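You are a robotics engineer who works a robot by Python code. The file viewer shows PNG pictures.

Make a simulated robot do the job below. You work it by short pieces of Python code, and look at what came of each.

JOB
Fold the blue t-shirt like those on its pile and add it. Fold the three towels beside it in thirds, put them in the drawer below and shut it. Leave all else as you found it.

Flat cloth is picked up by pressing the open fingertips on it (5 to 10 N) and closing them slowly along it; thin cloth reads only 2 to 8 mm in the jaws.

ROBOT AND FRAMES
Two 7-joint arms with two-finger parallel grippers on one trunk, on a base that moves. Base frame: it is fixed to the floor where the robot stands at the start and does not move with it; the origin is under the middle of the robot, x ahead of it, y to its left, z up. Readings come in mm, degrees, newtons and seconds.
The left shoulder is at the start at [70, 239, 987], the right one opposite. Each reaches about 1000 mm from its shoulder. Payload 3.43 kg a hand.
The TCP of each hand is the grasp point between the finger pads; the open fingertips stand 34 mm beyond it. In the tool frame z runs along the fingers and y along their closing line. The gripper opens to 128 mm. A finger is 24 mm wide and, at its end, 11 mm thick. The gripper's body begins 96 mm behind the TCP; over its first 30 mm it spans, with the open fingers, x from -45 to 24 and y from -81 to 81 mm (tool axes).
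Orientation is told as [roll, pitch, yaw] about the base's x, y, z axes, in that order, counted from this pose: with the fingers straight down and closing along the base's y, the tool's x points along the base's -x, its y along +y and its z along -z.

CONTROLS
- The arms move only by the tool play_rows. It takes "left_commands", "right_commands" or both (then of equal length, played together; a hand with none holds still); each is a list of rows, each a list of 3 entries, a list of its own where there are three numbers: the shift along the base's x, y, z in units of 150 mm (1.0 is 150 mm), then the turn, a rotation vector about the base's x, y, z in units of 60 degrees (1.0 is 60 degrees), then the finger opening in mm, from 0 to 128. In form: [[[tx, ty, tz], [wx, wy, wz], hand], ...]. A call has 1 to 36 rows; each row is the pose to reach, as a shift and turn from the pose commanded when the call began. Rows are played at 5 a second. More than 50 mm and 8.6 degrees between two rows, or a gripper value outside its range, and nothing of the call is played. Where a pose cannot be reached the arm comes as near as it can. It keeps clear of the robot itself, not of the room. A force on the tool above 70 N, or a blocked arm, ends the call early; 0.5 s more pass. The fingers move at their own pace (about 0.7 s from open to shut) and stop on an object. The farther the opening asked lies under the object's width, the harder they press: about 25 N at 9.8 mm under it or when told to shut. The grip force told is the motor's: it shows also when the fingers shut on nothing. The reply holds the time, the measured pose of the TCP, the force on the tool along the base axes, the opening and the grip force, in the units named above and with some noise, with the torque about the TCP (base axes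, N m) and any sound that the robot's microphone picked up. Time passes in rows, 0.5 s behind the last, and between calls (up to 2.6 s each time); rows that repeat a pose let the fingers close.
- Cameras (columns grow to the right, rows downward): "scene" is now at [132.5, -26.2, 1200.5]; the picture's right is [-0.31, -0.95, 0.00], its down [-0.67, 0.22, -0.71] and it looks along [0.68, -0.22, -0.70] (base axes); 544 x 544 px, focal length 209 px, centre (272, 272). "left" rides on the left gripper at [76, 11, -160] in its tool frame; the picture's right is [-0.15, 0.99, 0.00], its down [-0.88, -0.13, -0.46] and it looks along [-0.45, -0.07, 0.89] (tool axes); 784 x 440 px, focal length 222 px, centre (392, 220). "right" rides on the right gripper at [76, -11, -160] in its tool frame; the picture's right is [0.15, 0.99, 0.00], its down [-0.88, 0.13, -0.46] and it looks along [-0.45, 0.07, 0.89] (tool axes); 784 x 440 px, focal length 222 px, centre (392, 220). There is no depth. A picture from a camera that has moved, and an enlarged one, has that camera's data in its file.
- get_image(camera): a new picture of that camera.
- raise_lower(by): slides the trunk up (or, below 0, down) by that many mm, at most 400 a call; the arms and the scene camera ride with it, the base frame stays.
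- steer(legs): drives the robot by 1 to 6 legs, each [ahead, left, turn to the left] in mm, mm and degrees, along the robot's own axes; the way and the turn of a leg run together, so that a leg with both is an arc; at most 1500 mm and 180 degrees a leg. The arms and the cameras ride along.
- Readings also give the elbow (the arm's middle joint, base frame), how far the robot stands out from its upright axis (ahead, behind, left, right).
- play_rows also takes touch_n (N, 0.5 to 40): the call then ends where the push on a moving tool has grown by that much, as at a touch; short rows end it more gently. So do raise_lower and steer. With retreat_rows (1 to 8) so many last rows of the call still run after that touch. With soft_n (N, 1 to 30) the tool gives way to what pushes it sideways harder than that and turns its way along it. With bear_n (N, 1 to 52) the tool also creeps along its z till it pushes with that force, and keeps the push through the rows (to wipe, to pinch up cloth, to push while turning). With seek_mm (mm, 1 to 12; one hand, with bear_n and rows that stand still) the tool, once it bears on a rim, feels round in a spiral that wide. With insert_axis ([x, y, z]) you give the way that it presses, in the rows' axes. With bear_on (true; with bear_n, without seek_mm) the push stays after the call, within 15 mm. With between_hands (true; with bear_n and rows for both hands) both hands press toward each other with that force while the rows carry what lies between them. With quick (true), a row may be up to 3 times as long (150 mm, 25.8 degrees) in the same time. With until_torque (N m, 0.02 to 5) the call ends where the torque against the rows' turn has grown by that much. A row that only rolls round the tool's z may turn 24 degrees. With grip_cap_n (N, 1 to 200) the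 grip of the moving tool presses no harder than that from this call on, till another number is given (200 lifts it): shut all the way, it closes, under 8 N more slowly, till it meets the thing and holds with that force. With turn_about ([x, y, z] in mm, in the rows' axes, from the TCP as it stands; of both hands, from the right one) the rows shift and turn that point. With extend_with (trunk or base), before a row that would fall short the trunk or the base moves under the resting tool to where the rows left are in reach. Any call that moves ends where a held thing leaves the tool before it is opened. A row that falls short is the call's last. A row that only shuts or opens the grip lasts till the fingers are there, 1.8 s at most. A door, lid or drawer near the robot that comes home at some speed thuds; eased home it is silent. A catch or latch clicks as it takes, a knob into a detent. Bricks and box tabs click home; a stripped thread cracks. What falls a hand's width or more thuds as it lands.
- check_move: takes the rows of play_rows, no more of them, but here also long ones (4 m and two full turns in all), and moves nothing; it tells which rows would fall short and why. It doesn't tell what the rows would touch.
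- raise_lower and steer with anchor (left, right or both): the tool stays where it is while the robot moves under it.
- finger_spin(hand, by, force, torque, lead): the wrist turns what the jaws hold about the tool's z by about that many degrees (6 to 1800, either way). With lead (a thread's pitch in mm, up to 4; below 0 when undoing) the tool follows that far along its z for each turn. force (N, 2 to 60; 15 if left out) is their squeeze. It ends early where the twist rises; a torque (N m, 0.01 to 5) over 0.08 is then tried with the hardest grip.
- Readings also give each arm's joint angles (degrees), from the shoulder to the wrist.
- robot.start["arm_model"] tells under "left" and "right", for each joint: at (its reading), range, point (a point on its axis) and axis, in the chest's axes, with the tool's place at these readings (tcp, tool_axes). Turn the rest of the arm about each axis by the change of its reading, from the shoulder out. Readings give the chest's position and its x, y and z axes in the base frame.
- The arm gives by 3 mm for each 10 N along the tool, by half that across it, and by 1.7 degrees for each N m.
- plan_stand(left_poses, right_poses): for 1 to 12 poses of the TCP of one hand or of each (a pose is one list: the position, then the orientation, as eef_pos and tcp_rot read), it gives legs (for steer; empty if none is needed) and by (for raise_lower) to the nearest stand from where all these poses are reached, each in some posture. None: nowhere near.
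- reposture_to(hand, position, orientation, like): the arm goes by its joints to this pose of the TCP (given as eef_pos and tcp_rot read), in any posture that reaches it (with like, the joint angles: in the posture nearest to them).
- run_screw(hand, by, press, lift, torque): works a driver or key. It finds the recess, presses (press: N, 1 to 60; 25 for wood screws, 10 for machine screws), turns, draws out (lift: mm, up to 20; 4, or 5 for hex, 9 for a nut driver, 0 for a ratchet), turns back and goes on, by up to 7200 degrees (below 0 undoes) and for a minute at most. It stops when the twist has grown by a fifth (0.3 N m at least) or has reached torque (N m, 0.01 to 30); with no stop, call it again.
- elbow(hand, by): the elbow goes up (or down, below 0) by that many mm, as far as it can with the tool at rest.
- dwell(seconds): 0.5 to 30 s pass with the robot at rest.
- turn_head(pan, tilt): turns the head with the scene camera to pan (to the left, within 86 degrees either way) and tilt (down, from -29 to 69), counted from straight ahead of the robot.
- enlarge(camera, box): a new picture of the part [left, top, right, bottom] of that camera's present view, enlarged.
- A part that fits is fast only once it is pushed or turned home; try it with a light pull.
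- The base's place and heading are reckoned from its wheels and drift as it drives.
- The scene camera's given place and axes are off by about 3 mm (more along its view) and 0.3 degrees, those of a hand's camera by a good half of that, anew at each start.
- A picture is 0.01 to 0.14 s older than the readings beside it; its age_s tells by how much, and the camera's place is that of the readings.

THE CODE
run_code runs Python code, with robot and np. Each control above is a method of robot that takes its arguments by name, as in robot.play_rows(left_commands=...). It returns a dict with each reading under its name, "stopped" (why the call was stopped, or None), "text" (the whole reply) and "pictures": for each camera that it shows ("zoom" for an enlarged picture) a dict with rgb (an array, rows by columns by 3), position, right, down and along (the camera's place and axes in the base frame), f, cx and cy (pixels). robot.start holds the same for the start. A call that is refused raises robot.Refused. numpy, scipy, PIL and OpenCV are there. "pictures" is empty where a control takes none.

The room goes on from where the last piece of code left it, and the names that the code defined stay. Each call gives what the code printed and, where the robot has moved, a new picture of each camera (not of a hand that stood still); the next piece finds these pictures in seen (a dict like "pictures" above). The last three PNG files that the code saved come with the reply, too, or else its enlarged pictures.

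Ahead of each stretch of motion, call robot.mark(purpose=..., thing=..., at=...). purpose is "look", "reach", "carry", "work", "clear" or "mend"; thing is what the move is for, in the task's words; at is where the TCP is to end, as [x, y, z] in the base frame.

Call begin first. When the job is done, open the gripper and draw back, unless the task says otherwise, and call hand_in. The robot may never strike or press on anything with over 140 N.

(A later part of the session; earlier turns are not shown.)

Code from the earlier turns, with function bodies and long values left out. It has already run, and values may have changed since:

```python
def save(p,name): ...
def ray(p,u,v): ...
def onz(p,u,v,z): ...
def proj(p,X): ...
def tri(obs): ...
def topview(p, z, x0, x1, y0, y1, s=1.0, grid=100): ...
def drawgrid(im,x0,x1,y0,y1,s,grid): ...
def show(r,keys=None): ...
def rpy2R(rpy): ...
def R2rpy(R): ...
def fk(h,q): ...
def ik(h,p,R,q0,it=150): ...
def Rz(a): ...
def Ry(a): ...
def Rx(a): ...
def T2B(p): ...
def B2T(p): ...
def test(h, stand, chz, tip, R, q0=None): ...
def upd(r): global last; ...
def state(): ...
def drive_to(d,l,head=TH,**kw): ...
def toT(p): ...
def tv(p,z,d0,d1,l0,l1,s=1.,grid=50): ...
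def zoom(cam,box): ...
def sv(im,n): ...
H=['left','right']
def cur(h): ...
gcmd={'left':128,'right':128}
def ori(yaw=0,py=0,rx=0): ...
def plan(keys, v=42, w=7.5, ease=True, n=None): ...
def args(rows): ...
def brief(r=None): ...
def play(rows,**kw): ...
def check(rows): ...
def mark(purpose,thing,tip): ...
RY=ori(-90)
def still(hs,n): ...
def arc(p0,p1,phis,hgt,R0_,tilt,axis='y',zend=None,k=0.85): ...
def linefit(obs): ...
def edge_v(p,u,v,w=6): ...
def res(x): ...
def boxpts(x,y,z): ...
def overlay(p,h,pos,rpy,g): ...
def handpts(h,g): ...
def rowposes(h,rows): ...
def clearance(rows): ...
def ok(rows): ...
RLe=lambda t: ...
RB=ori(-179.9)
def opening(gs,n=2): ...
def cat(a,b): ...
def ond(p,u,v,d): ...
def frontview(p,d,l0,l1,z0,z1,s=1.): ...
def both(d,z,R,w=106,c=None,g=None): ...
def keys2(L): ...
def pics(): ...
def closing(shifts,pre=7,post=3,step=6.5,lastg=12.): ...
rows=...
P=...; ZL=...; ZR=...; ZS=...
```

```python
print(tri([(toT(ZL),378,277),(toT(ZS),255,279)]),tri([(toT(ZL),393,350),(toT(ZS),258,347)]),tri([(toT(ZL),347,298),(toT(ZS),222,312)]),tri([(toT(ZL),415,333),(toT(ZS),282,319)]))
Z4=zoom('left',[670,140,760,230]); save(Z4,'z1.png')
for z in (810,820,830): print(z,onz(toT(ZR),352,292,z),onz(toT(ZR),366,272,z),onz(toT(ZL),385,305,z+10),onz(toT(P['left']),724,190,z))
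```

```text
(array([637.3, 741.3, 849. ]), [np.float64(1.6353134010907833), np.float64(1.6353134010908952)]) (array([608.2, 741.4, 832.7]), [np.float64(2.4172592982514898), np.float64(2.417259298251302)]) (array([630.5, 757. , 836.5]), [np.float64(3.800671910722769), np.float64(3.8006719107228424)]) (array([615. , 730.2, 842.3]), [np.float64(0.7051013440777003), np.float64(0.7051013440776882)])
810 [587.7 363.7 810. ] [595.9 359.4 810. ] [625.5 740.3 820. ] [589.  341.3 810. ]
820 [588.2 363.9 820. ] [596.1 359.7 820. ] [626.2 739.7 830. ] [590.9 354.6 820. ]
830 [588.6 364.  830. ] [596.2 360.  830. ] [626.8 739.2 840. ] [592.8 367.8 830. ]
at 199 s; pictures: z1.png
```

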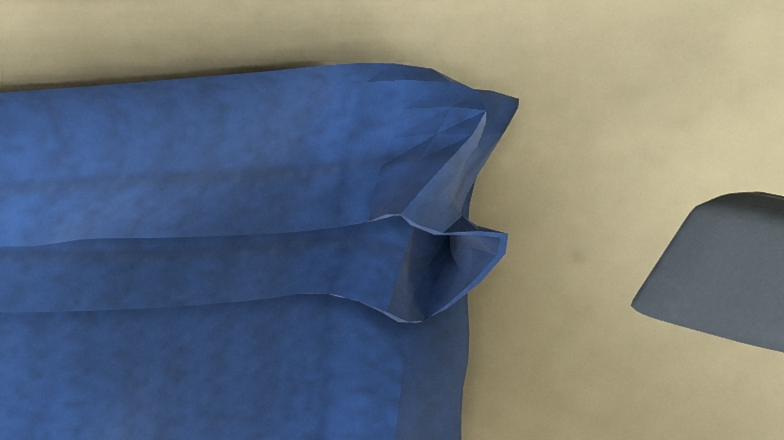

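```python
rows=plan({'left':[((622,741,855),Ry(-16)@RB,54),((629,741,823),Ry(-15)@RB,54)],'right':[((586,362,838),Ry(-16)@RB,40),((593,362,812),Ry(-15)@RB,40)]},v=22)
for h in H:
    l=rows[h][-1]; rows[h]+= [[l[0],l[1],g] for g in (24.,0.,0.)]
if ok(rows):
    r=play(rows)
    save(zoom('left',[300,130,480,260]),'z1.png'); save(zoom('right',[300,130,480,260]),'z2.png')
```

```text
8 rows: every row is in reach
  left max d 677.0 min z 820.0 body min z 910.0 post [np.float64(543.0)]
  right max d 641.0 min z 809.0 body min z 899.0 post [np.float64(167.0)]
t 202.8 stopped None chest z 1290.7 base [-170.3  576.9] -0.1
  left tip [629.6 740.7 822. ] rpy [   0.    15.1 -179.9] F [ 0.1 -0.5 -0.3] open 4.7 gf 24.6 q [81, 20, -109, 63, 80, -56, -130]
  right tip [593.1 362.2 811.2] rpy [   0.    14.9 -180. ] F [-0.6  0.2  0.5] open 3.1 gf 25.0 q [74, 29, -97, 73, -112, 62, 51]
   left_mean force : [0.29, -0.52, -0.16]
   right_mean force : [-0.97, 0.65, 0.47]
   left joints allow a turn about the tool's z of : [40.0, -310.0]
   right joints allow a turn about the tool's z of : [130.0, -220.0]
at 203 s; pictures: scene, right, left, z1.png, z2.png
```

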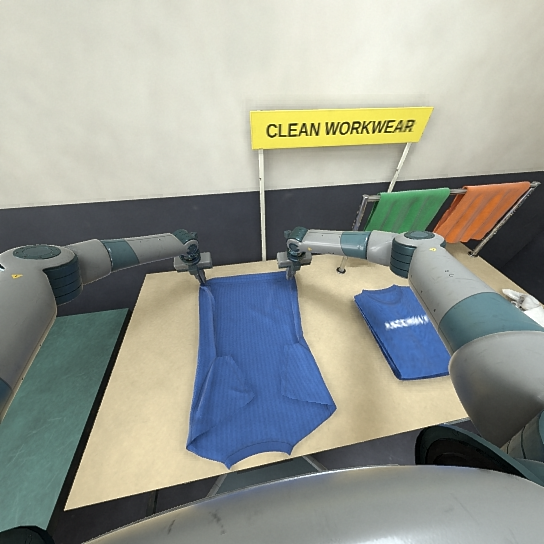

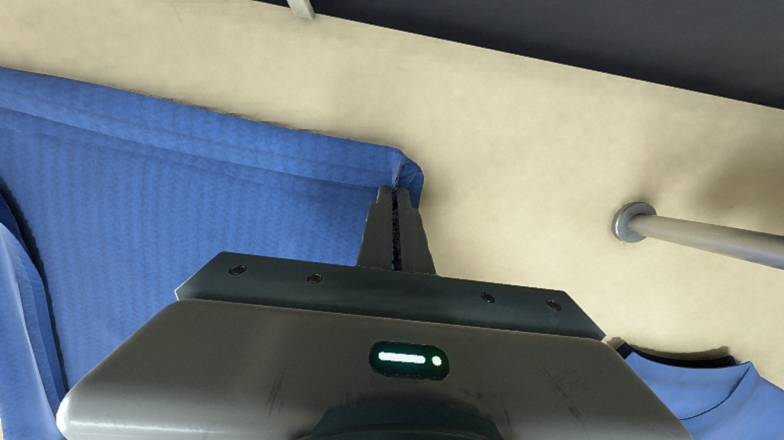

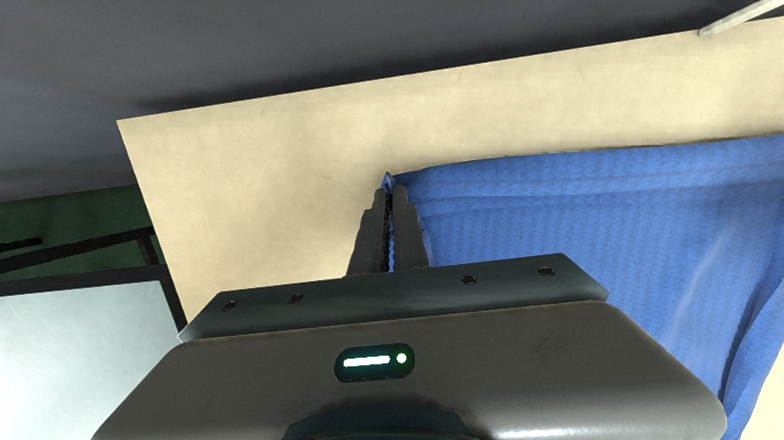

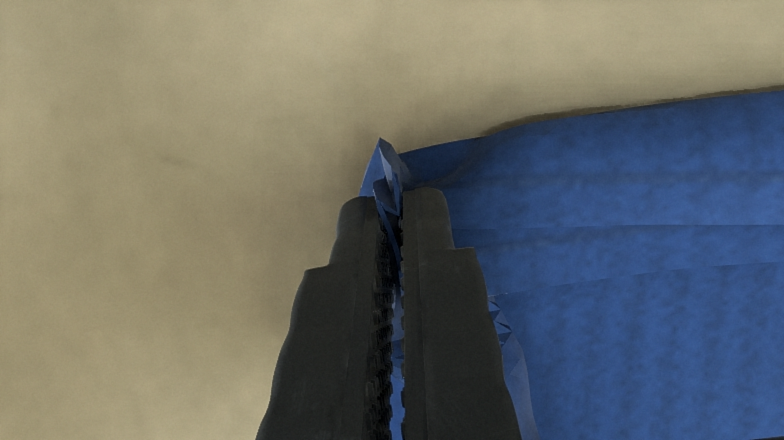

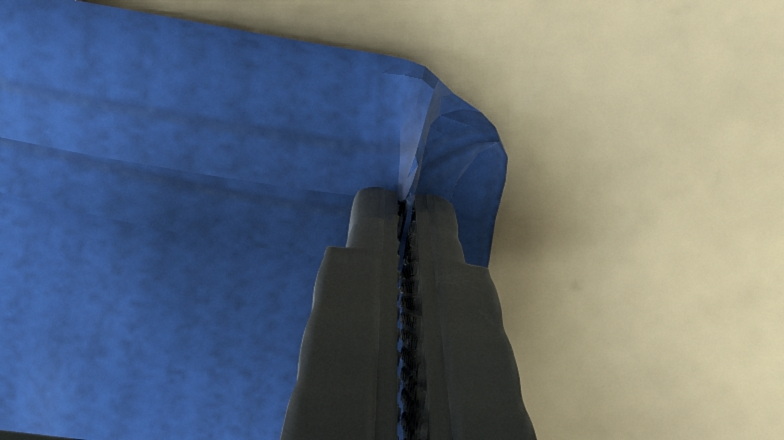

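```python
rows=plan({'left':[((645,762,848),Ry(-17)@RB),((680,778,846),Ry(-21)@RB),((698,780,830),Ry(-23)@RB)],'right':[((620,352,848),Ry(-17)@RB),((672,343,846),Ry(-21)@RB),((692,341,828),Ry(-23)@RB)]},v=18)
if ok(rows):
    mark('mend','blue t-shirt: turn the hem out',(698,780,830))
    r=play(rows)
    Z=zoom('scene',[100,220,380,500]); sv(tv(Z,806,-60,760,300,880,1.1),'t1.png')
    save(zoom('scene',[175,230,315,370]),'z2.png')
```

```text
9 rows: every row is in reach
  left max d 718.0 min z 825.0 body min z 911.0 post [np.float64(549.0)]
  right max d 712.0 min z 817.0 body min z 907.0 post [np.float64(146.0)]
t 205.2 stopped None chest z 1291.3 base [-170.3  576.9] -0.1
  left tip [698.4 776.7 830.5] rpy [   0.4   23.  -180. ] F [-0.2 -6.3 -0.1] open 5.1 gf 25.3 q [80, 19, -108, 52, 79, -49, -138]
  right tip [692.7 344.6 828.8] rpy [  -0.1   23.1 -179.6] F [-0.9  6.   0.4] open 3.1 gf 24.8 q [74, 23, -94, 54, -111, 54, 38]
   left joints allow a turn about the tool's z of : [30.0, -320.0]
   right joints allow a turn about the tool's z of : [140.0, -210.0]
at 205 s; pictures: scene, right, left, t1.png, z2.png
```

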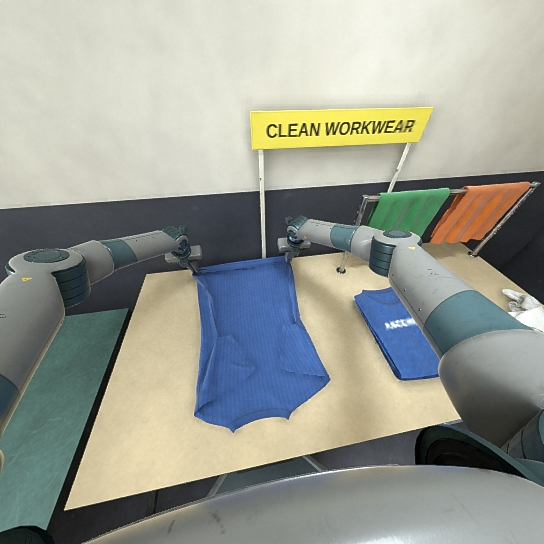

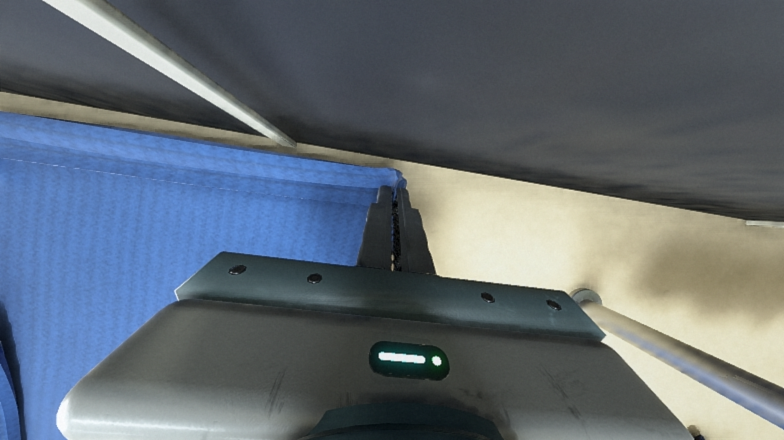

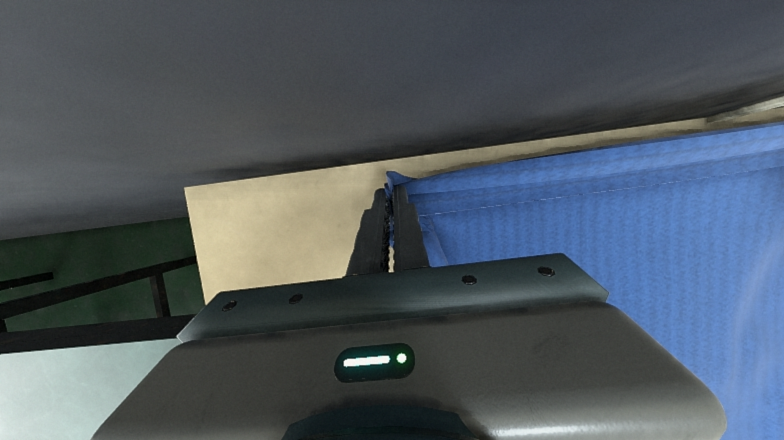

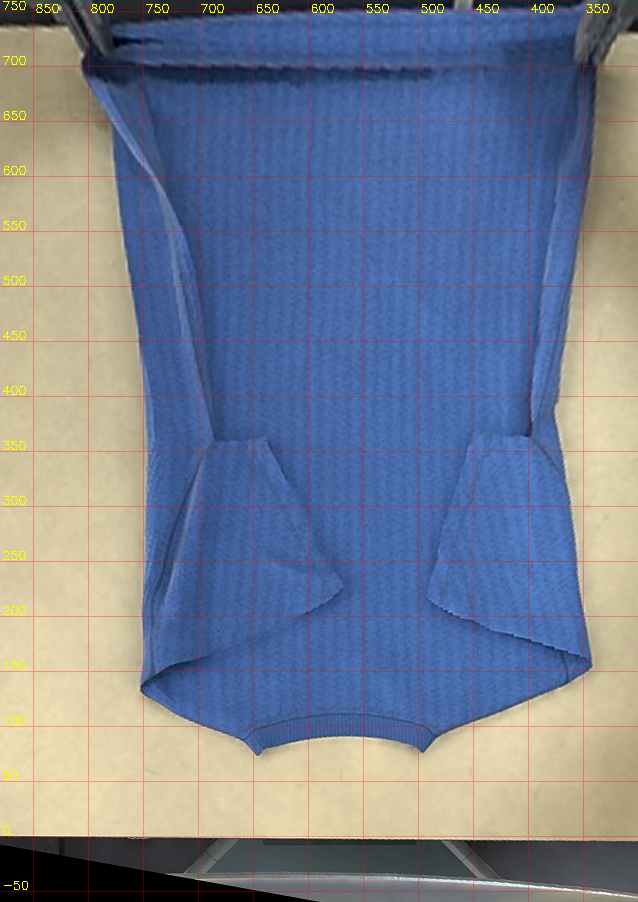

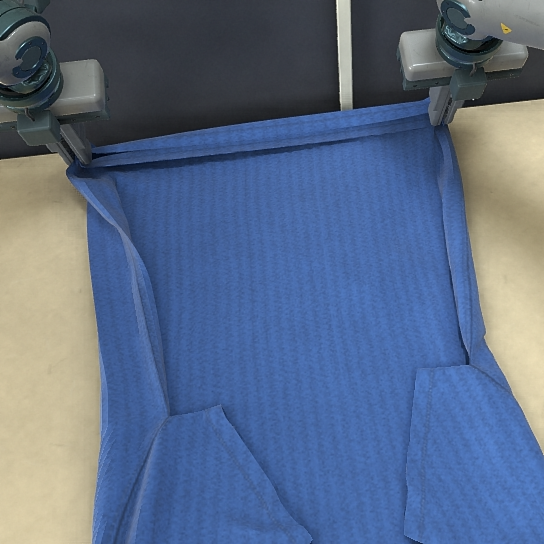

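```python
Rt=Ry(-23)@RB
rows=plan({'left':[((696,750,862),Rx(4)@Rt),((693,705,872),Rx(12)@Rt),((691,662,852),Rx(21)@Rt),((690,644,828),Rx(26)@Rt)],
           'right':[((692,350,828),Rt),(None,),(None,),(None,)]},v=22)
l=rows['left'][-1]; rows['left']+= [[l[0],l[1],30.]]*2; rows['right']+=[rows['right'][-1]]*2
if ok(rows):
    mark('work','fold the left side of the blue t-shirt at the hem',(690,644,828))
    r=play(rows)
    save(zoom('scene',[175,230,315,370]),'z2.png')
```

```text
12 rows: left hand would fall short: row 10, 11, 12 (row 10: the arm is stretched; short by 8.0 mm and 1.0 degrees; the last pose is in reach with the trunk moved by -50.0 mm; with extend_with the robot looks for a place from which the rows are in reach)
  left max d 718.0 min z 812.0 body min z 884.0 post [np.float64(379.0)]
  right max d 713.0 min z 823.0 body min z 909.0 post [np.float64(151.0)]
at 205 s; pictures: scene
```

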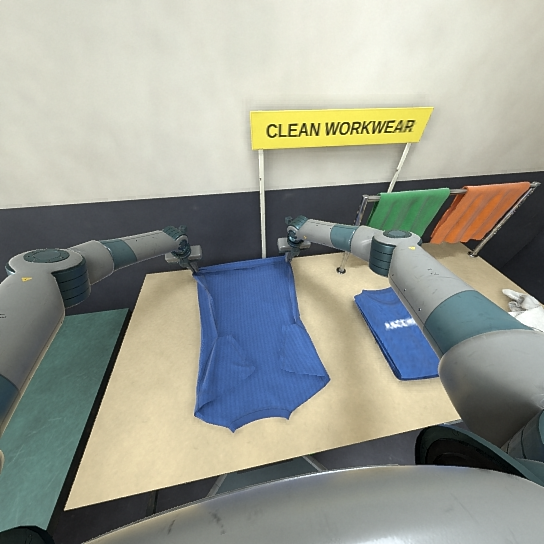

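```python
Rt2=Ry(-28)@RB
rows=plan({'left':[((696,750,862),Rx(3)@Rt),((693,705,872),Rx(9)@Rt2),((691,662,852),Rx(15)@Rt2),((690,644,828),Rx(18)@Rt2)],
           'right':[((692,350,828),Rt),(None,),(None,),(None,)]},v=22)
l=rows['left'][-1]; rows['left']+= [[l[0],l[1],30.]]*2; rows['right']+=[rows['right'][-1]]*2
if ok(rows):
    mark('work','fold the left side of the blue t-shirt at the hem',(690,644,828))
    r=play(rows)
    save(zoom('scene',[175,230,315,370]),'z2.png')
```

```text
12 rows: every row is in reach
  left max d 718.0 min z 815.0 body min z 891.0 post [np.float64(399.0)]
  right max d 713.0 min z 823.0 body min z 909.0 post [np.float64(151.0)]
t 208.7 stopped None chest z 1291.3 base [-170.3  576.9] -0.1
  left tip [689.6 647.8 828. ] rpy [-20.5  26.2 170.9] F [ 0.1  0.6 -0.3] open 29.6 gf 0.1 q [79, -2, -117, 42, 66, -61, -122]
  right tip [692.3 345.6 827. ] rpy [  0.1  22.9 179.8] F [-0.8  0.9  0.3] open 3.1 gf 25.0 q [74, 22, -94, 53, -111, 55, 39]
   left_mean force : [-0.01, 0.6, -0.41]
   right_mean force : [-1.06, 0.82, 0.18]
   left joints allow a turn about the tool's z of : [50.0, -310.0]
   right joints allow a turn about the tool's z of : [140.0, -210.0]
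at 209 s; pictures: scene, left, z2.png
```

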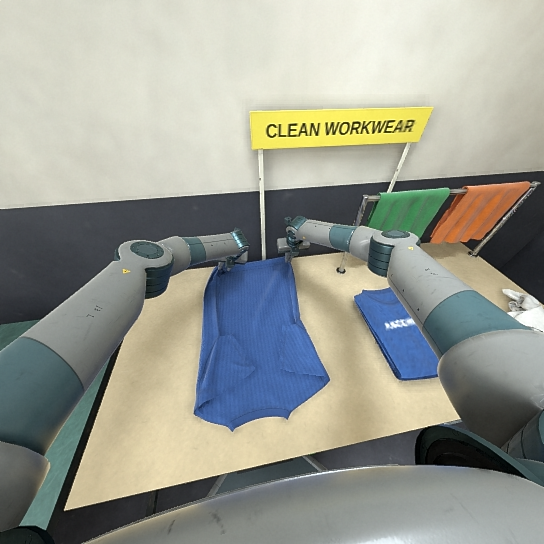

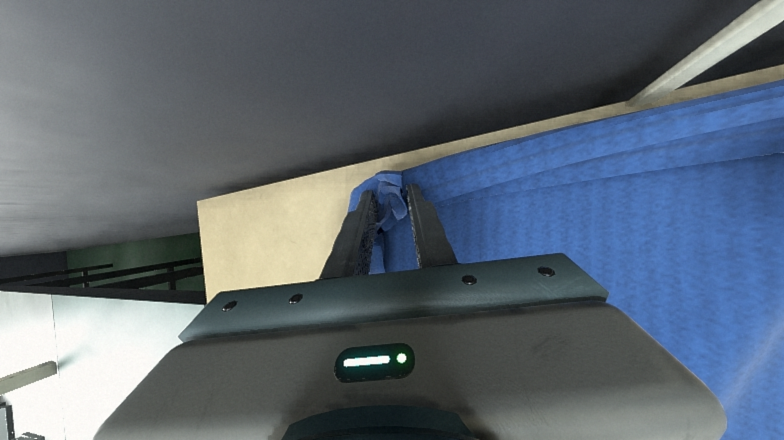

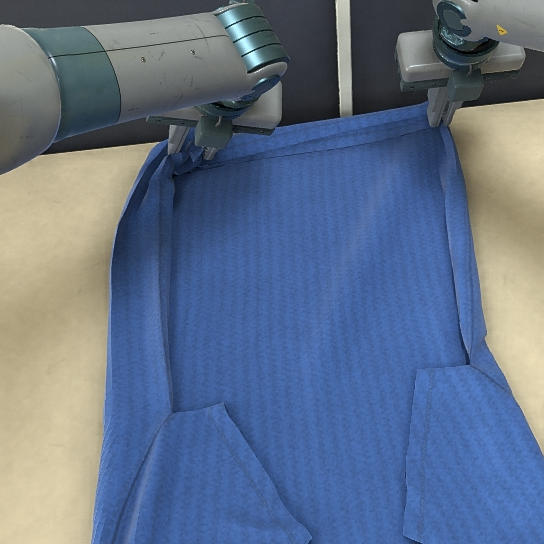

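```python
rows=plan({'left':[((680,642,862),Rx(12)@Rt2,34),((560,660,900),Ry(-14)@ori(-160),34),((330,650,885),ori(-105),34),((245,625,860),RY,34)]},v=42)
if ok(rows):
    mark('reach','blue t-shirt, left sleeve',(240,605,810))
    r=play(rows)
    Z=zoom('scene',[100,220,380,500]); sv(tv(Z,806,-60,760,300,880,1.1),'t1.png')
    save(zoom('scene',[190,235,310,355]),'z2.png')
    save(zoom('right',[0,60,450,312]),'z3.png')
```

```text
17 rows: every row is in reach
  left max d 696.0 min z 837.0 body min z 915.0 post [np.float64(407.0)]
t 213.5 stopped None chest z 1290.7 base [-170.3  576.9] -0.1
  left tip [244.9 624.8 860.2] rpy [  0.1   0.1 -89.9] F [ 0.2 -0.5 -0.3] open 33.5 gf 0.0 q [79, 23, -106, 125, 69, -80, 16]
  right tip [691.8 346.1 827. ] rpy [  0.2  22.9 179.8] F [-1.1  0.8  0. ] open 3.1 gf 25.2 q [74, 22, -94, 53, -111, 55, 39]
   left joints allow a turn about the tool's z of : [200.0, -170.0]
at 214 s; pictures: scene, left, t1.png, z2.png, z3.png
```

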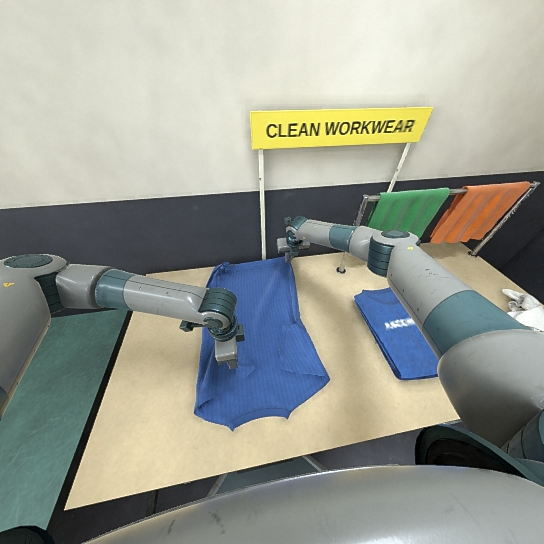

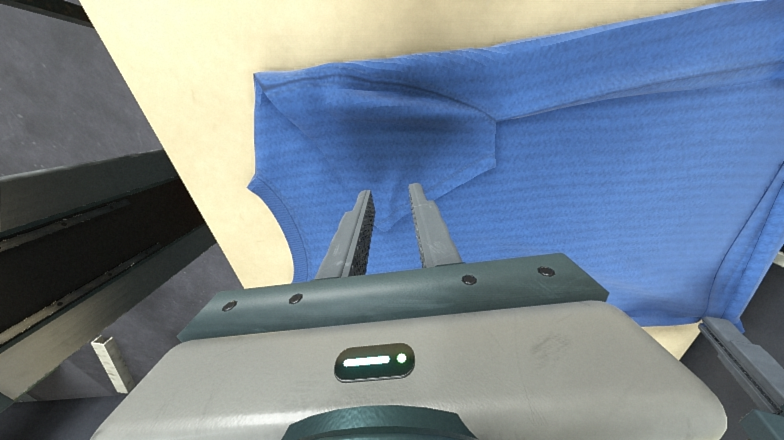

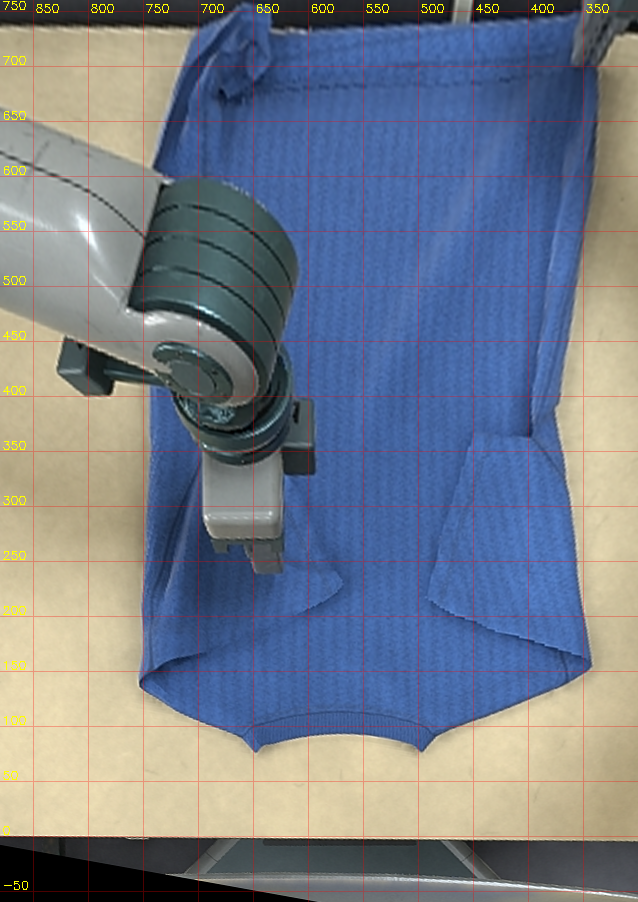

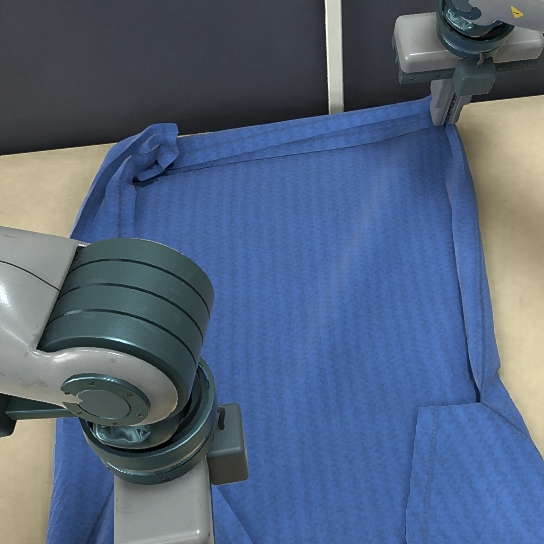

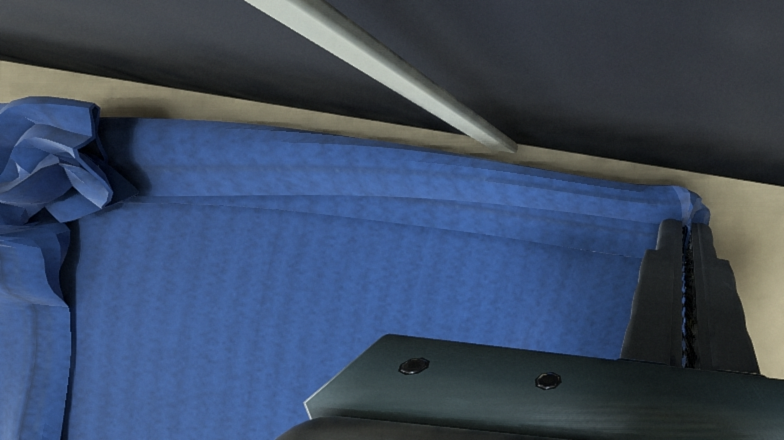

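```python
a={'right':[[[0,0,0],[0,0,0],28.]]*2,'left':[[[0,0,0],[0,0,0],34.]]*2}
g0=dict(gcmd); gcmd.update(right=28)
b=plan({'left':[(None,),(None,),((160,680,860),RY,32),((128,686,835),RY,32),((127,686,810),RY,32)],
        'right':[((682,346,858),Rt,30),((560,380,895),Ry(-14)@ori(-160),32),((200,450,870),ori(-95),32),((130,461,835),RY,32),((128,461,810),RY,32)]},v=42)
gcmd.update(g0); rows=cat(a,b)
if ok(rows):
    mark('mend','blue t-shirt: take it by the shoulders',(127,686,810))
    r=play(rows)
    P=pics()
    sv(np.hstack([tv(P['left'],805,50,250,600,800,2.5),tv(P['right'],805,50,250,380,580,2.5)]),'t1.png')
```

```text
20 rows: every row is in reach
  right max d 713.0 min z 810.0 body min z 904.0 post [np.float64(152.0)]
  left max d 326.0 min z 810.0 body min z 904.0 post [np.float64(544.0)]
t 219.0 stopped None chest z 1290.9 base [-170.3  576.9] -0.1
  left tip [127.2 686.2 810.4] rpy [  0.1   0.1 -89.9] F [ 0.1 -0.3  0.2] open 33.5 gf 0.2 q [69, 28, -116, 140, 51, -84, 30]
  right tip [128.1 461.2 810.2] rpy [  0.2   0.1 -90.1] F [-0.4  0.1  0.2] open 31.2 gf 0.0 q [70, 28, -117, 140, -129, 83, 29]
   left joints allow a turn about the tool's z of : [230.0, -170.0]
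   right joints allow a turn about the tool's z of : [170.0, -220.0]
at 219 s; pictures: scene, right, left, t1.png
```

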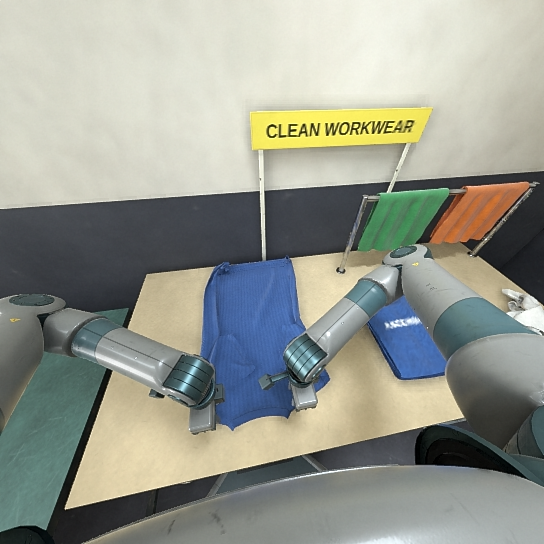

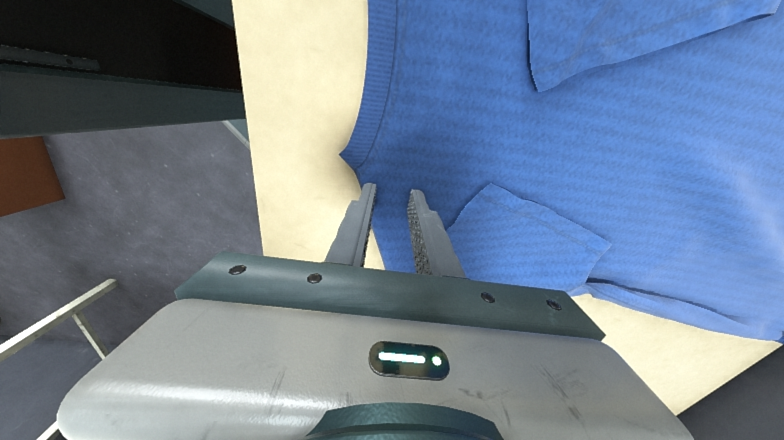

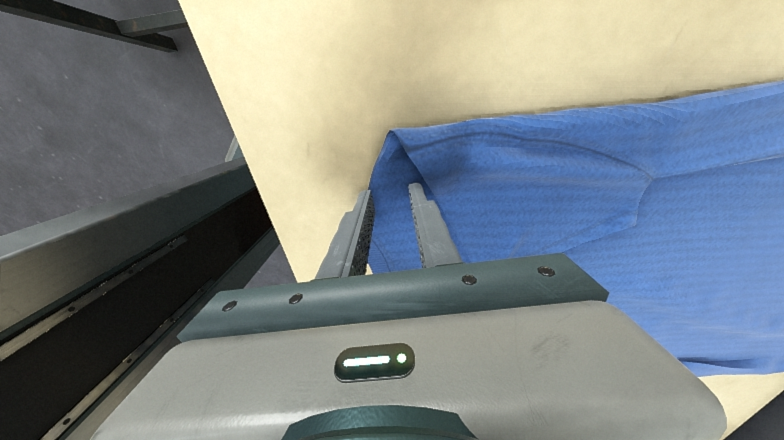

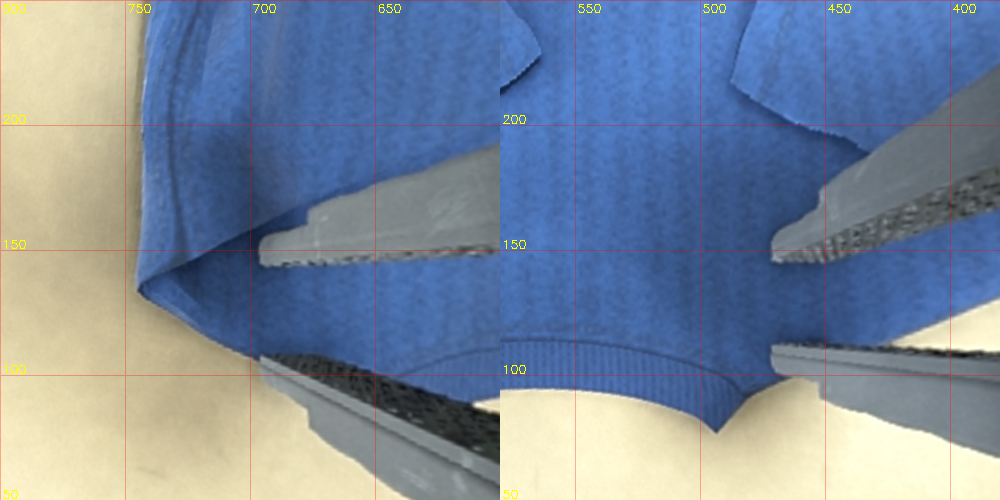

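```python
r=play(closing({'left':(0,0,0),'right':(0,0,0)},pre=6,step=9),bear_n=7)
cl=573
rows=plan(keys2([both(140,850,RY,w=112),both(330,1080,Ry(-15)@RY,w=112),both(520,1380,Ry(-42)@RY,w=112),both(560,1510,Ry(-55)@RY,w=112)]),v=36)
ok(rows)
```

```text
t 226.7 stopped None chest z 1291.0 base [-170.3  576.9] -0.1
  left tip [127.1 686.4 802.6] rpy [  0.   -0.1 -90.1] F [ 0.6 -0.4  6.7] open 4.7 gf 3.1 q [68, 28, -116, 140, 50, -83, 28]
  right tip [127.8 461.1 802.3] rpy [  0.2   0.3 -90. ] F [0.5 0.3 7.9] open 4.3 gf 2.9 q [69, 28, -117, 140, -130, 82, 28]
   left_mean force : [0.43, -0.39, 6.28]
   right_mean force : [0.02, 0.39, 6.29]
   left joints allow a turn about the tool's z of : [220.0, -170.0]
   right joints allow a turn about the tool's z of : [170.0, -220.0]
25 rows: every row is in reach
  left max d 566.0 min z 821.0 body min z 915.0 post [np.float64(593.0)]
  right max d 566.0 min z 821.0 body min z 915.0 post [np.float64(397.0)]
at 227 s; pictures: scene, right, left
```

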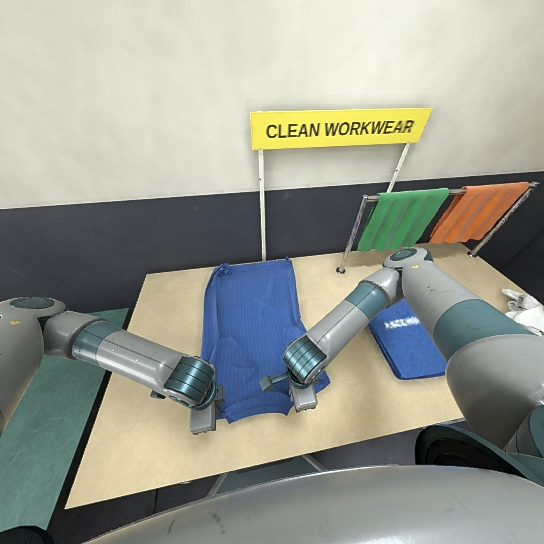

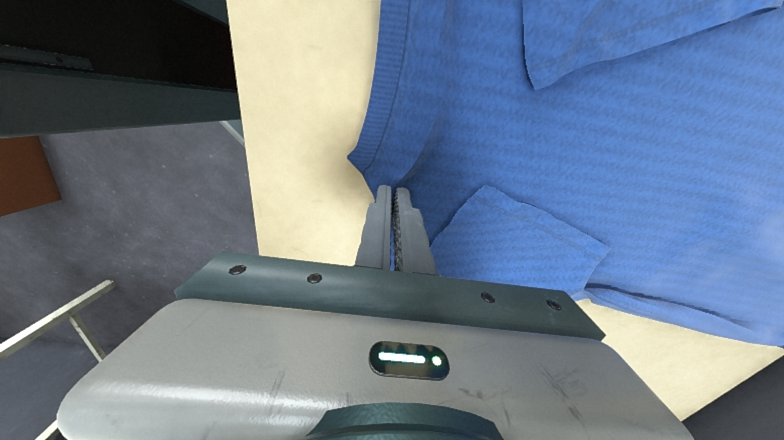

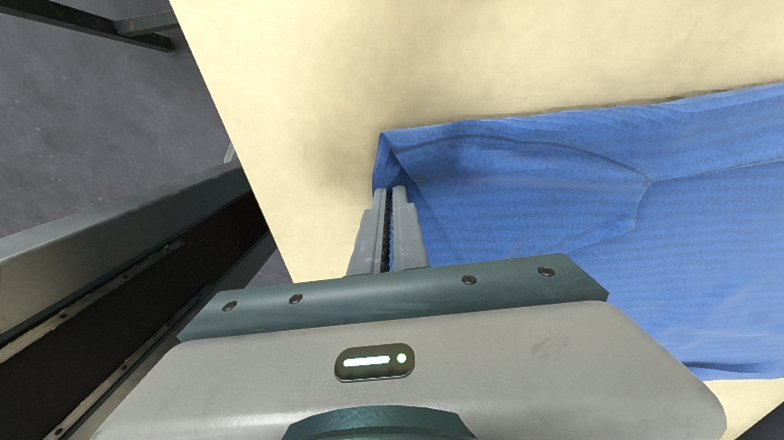

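```python
r=play({h:[[[0,0,0],[0,0,0],g] for g in (20.,0.,0.)] for h in H},bear_n=7,grip_cap_n=25)
```

```text
t 232.5 stopped None chest z 1291.0 base [-170.3  576.9] -0.1
  left tip [126.9 686.3 802.5] rpy [  0.2   0.2 -90.3] F [0.1 0.4 7.1] open 2.7 gf 8.2 q [68, 28, -116, 140, 50, -84, 29]
  right tip [128.1 461.1 802.3] rpy [ -0.   -0.1 -89.8] F [ 0.5 -0.9  7.7] open 3.1 gf 4.8 q [70, 28, -117, 139, -130, 82, 28]
   left_mean force : [0.26, 0.1, 6.86]
   right_mean force : [0.27, -0.41, 7.2]
   left joints allow a turn about the tool's z of : [220.0, -170.0]
   right joints allow a turn about the tool's z of : [170.0, -220.0]
at 233 s; pictures: scene
```

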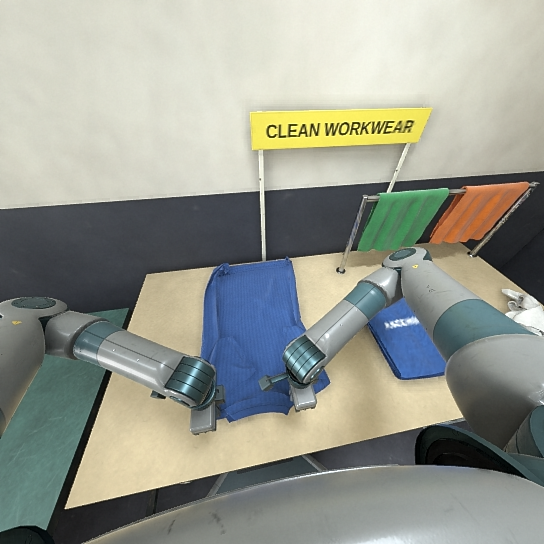

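```python
rows=plan(keys2([both(140,850,RY,w=112),both(290,1030,Ry(-12)@RY,w=112)]),v=30)
if ok(rows):
    mark('mend','blue t-shirt: lift it so that the hem drops straight',(560,685,1510))
    r=play(rows,grip_cap_n=200)
```

```text
11 rows: every row is in reach
  left max d 342.0 min z 818.0 body min z 912.0 post [np.float64(589.0)]
  right max d 342.0 min z 818.0 body min z 912.0 post [np.float64(402.0)]
t 235.3 stopped None chest z 1291.4 base [-170.3  576.9] -0.1
  left tip [ 290.4  685.3 1027.9] rpy [ 11.7  -0.1 -89.9] F [ 0.3 -1.2 -0.7] open 2.7 gf 10.1 q [97, 33, -97, 137, 80, -86, 15]
  right tip [ 290.1  460.5 1028. ] rpy [ 11.8   0.1 -90.2] F [-0.7  1.2 -0.9] open 2.7 gf 3.7 q [98, 33, -98, 137, -100, 85, 14]
   left joints allow a turn about the tool's z of : [190.0, -160.0]
   right joints allow a turn about the tool's z of : [160.0, -190.0]
at 236 s; pictures: scene, right, left
```

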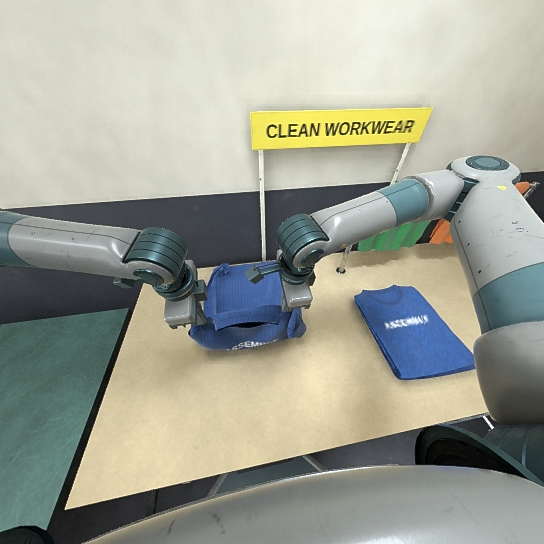

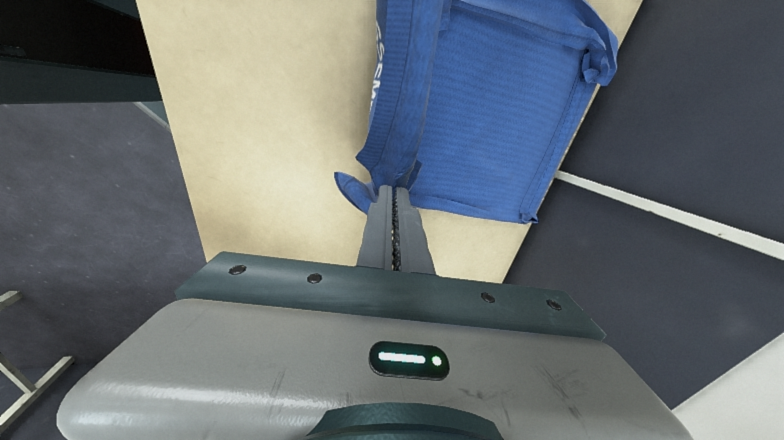

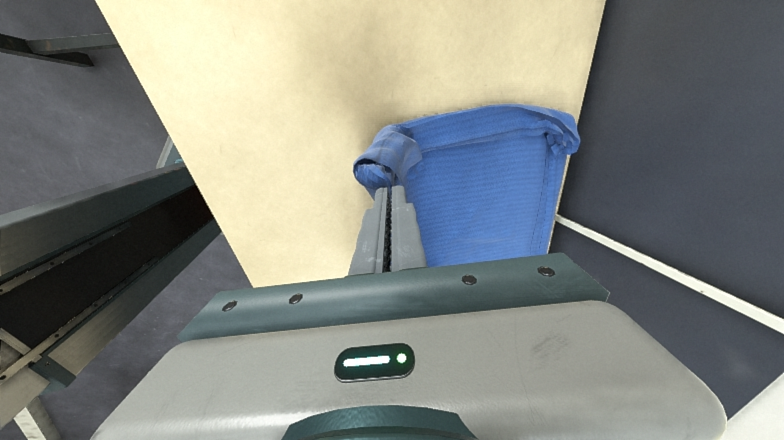

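```python
rows=plan(keys2([both(330,1090,Ry(-17)@RY,w=110),both(520,1370,Ry(-42)@RY,w=110),both(570,1510,Ry(-55)@RY,w=110)]),v=28)
if ok(rows):
    r=play(rows)
    save(zoom('scene',[110,40,420,350]),'z2.png')
```

```text
21 rows: every row is in reach
  left max d 576.0 min z 1039.0 body min z 1129.0 post [np.float64(599.0)]
  right max d 576.0 min z 1039.0 body min z 1129.0 post [np.float64(403.0)]
t 242.0 stopped None chest z 1290.8 base [-170.3  576.9] -0.1
  left tip [ 569.5  683.2 1509.2] rpy [ 55.1   0.3 -90.1] F [ 0.5 -0.7 -1.4] open 2.7 gf 8.0 q [127, 26, -85, 89, 73, -87, -27]
  right tip [ 569.6  462.8 1510.2] rpy [ 55.2  -0.1 -89.8] F [-1.2  1.9  0.7] open 3.1 gf 4.4 q [128, 26, -86, 89, -106, 86, -27]
   left joints allow a turn about the tool's z of : [140.0, -210.0]
   right joints allow a turn about the tool's z of : [210.0, -140.0]
at 243 s; pictures: scene, right, left, z2.png
```

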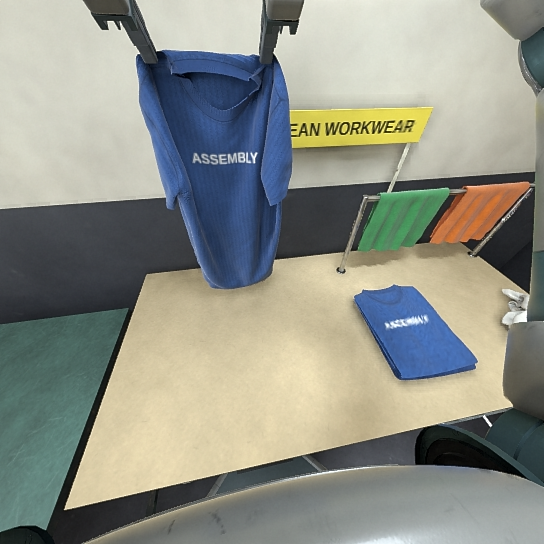

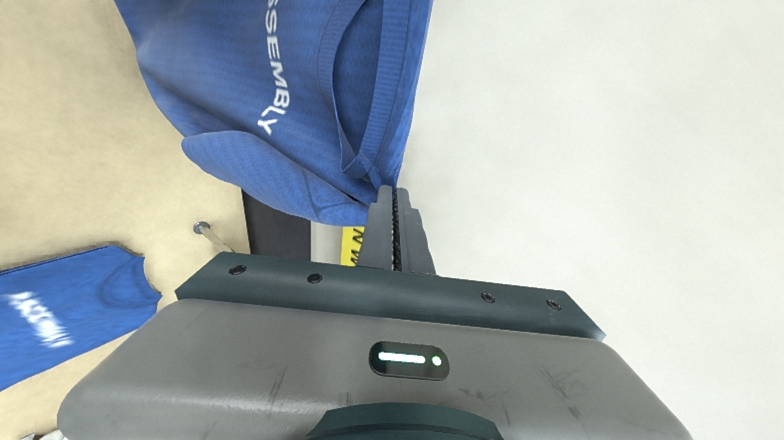

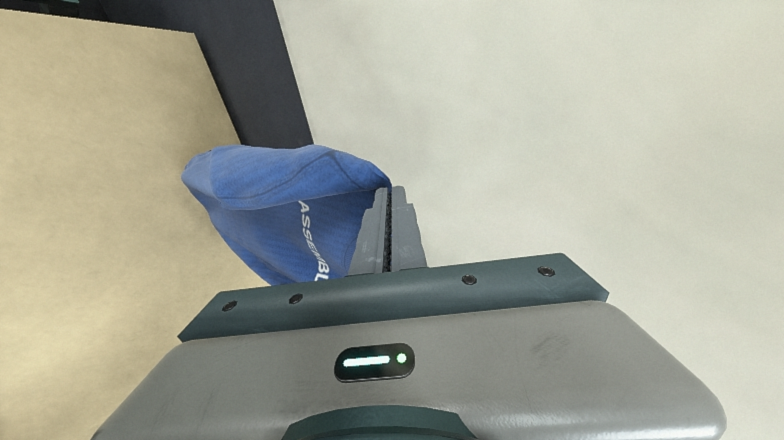

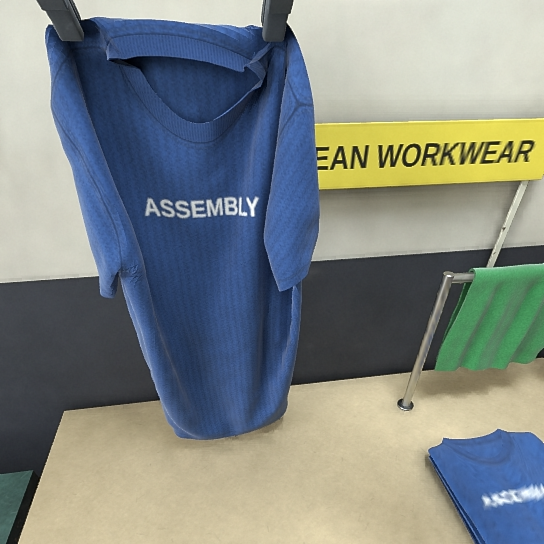

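```python
Z=zoom('scene',[180,220,300,340]); save(Z,'z1.png')
print(ond(seen['scene'],235,289,570),onz(toT(seen['scene']),235,289,801))
RLb=Rz(-60)@Ry(-45)@RY; RRb=Rz(60)@Ry(-45)@RY
rows=plan({'left':[((570,682,1540),RLb)],'right':[((570,464,1540),RRb)]},v=25,w=6)
ok(rows)
```

```text
[570.  614.1 811.7] [579.4 615.  801. ]
12 rows: every row is in reach
  left max d 602.0 min z 1502.0 body min z 1520.0 post [None]
  right max d 593.0 min z 1503.0 body min z 1521.0 post [None]
at 244 s; pictures: scene, z1.png
```

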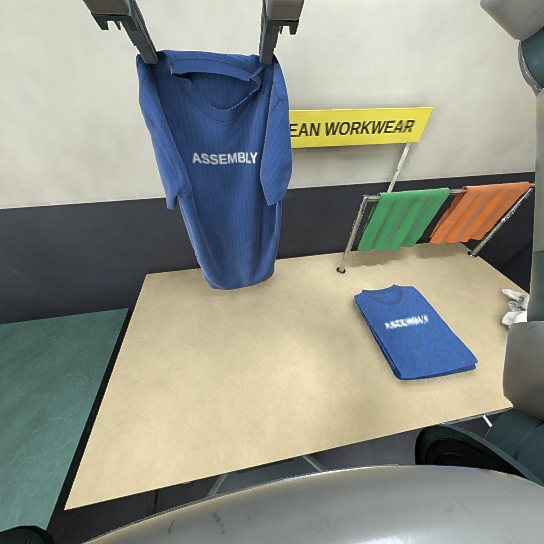

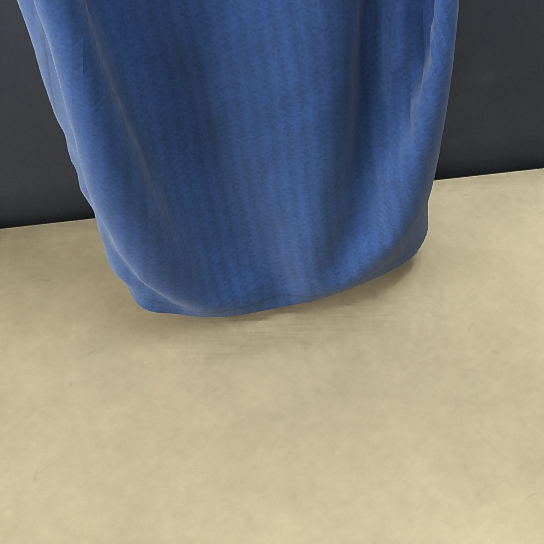

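```python
rows=plan({'left':[((560,681,1575),RLb)],'right':[((560,465,1575),RRb)]},v=25,w=6)
if ok(rows):
    r=play(rows)
    save(zoom('scene',[90,0,400,310]),'z2.png')
```

```text
12 rows: every row is in reach
  left max d 592.0 min z 1504.0 body min z 1521.0 post [None]
  right max d 583.0 min z 1505.0 body min z 1522.0 post [None]
t 246.5 stopped None chest z 1291.0 base [-170.3  576.9] -0.1
  left tip [ 559.8  679.9 1575.4] rpy [  45.1   -0.2 -149.9] F [ 0.8 -3.1 -0.7] open 2.7 gf 8.6 q [123, 21, -65, 45, 109, -95, -110]
  right tip [ 560.3  466.1 1574.9] rpy [ 45.    0.  -30.3] F [-1.1  1.8 -1.3] open 2.7 gf 4.1 q [123, 20, -67, 44, -70, 95, -110]
   left joints allow a turn about the tool's z of : [60.0, -290.0]
   right joints allow a turn about the tool's z of : [290.0, -60.0]
at 247 s; pictures: scene, right, left, z2.png
```

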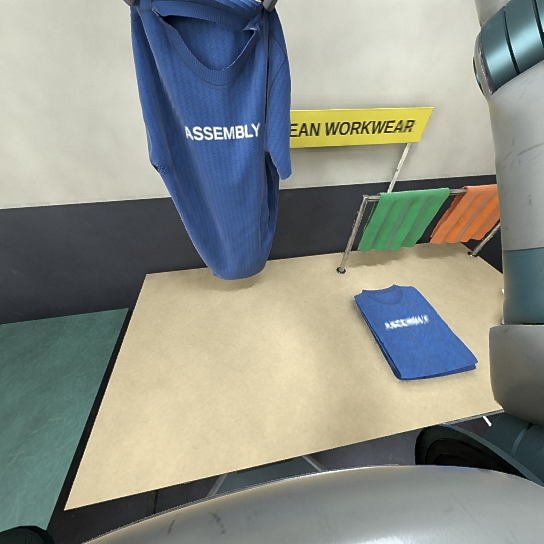

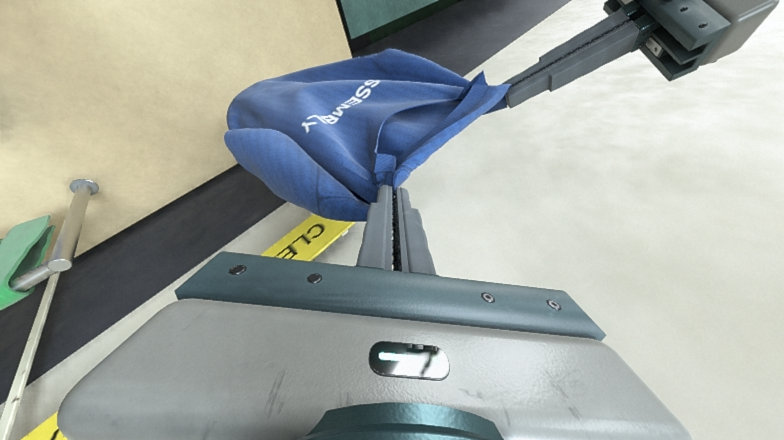

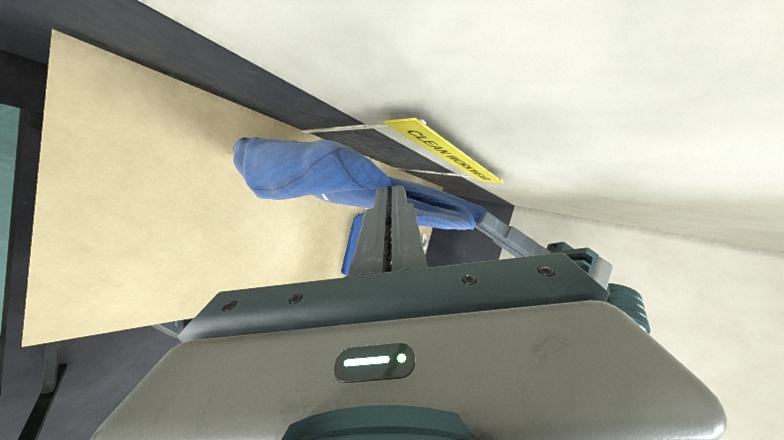

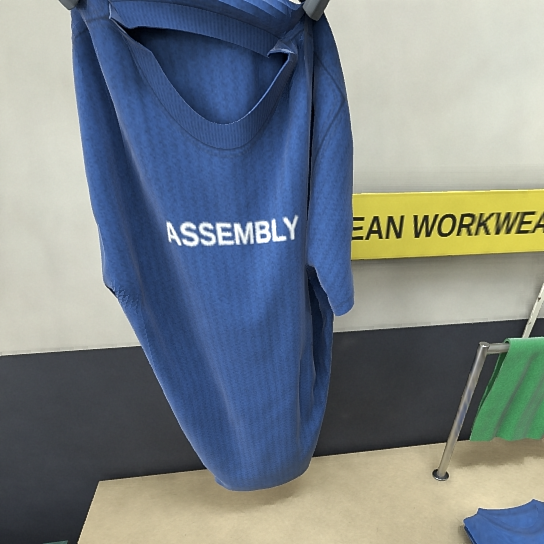

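```python
def Rs(y,p): return Rz(-y)@Ry(p)@RY,Rz(y)@Ry(p)@RY
def both2(d,z,y,p,w=108):
    a,b=Rs(y,p); return ((d,cl+w,z),a),((d,cl-w,z),b)
rows=plan(keys2([both2(612,1545,60,-45,106),both2(615,1495,60,-42,106),both2(545,1440,60,-38,106),both2(430,1320,55,-28,106),both2(335,1200,45,-18,107)]),v=24)
if ok(rows):
    mark('mend','blue t-shirt: lay it out, print down',(20,683,825))
    r=play(rows)
    r=drive_to(-300,575); brief()
```

```text
23 rows: every row is in reach
  left max d 650.0 min z 1197.0 body min z 1284.0 post [None]
  right max d 641.0 min z 1197.0 body min z 1284.0 post [None]
t 253.5 stopped None chest z 1290.7 base [-170.3  576.9] -0.1
  left tip [ 334.6  681.  1200.5] rpy [  17.7    0.2 -134.8] F [ 0.5 -1.6 -0.2] open 2.3 gf 8.8 q [107, 41, -81, 126, 100, -86, -47]
  right tip [ 335.1  465.1 1200.1] rpy [ 17.8   0.2 -45.2] F [-0.2  0.9 -0.6] open 2.7 gf 2.8 q [107, 41, -81, 126, -79, 85, -48]
   left joints allow a turn about the tool's z of : [120.0, -220.0]
   right joints allow a turn about the tool's z of : [220.0, -120.0]
t 255.9 stopped None chest z 1290.3 base [-300.5  572.3] -0.2
  left tip [ 205.1  679.9 1199.9] rpy [  17.7    0.1 -134.7] F [ 0.5 -1.7 -0.6] open 2.3 gf 8.3 q [107, 41, -81, 126, 100, -86, -47]
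  right tip [ 205.6  464.2 1199.1] rpy [ 17.9   0.1 -45.1] F [-1.2  1.1 -0.9] open 2.7 gf 3.6 q [108, 41, -82, 126, -79, 84, -48]
at 256 s; pictures: scene, right, left
```

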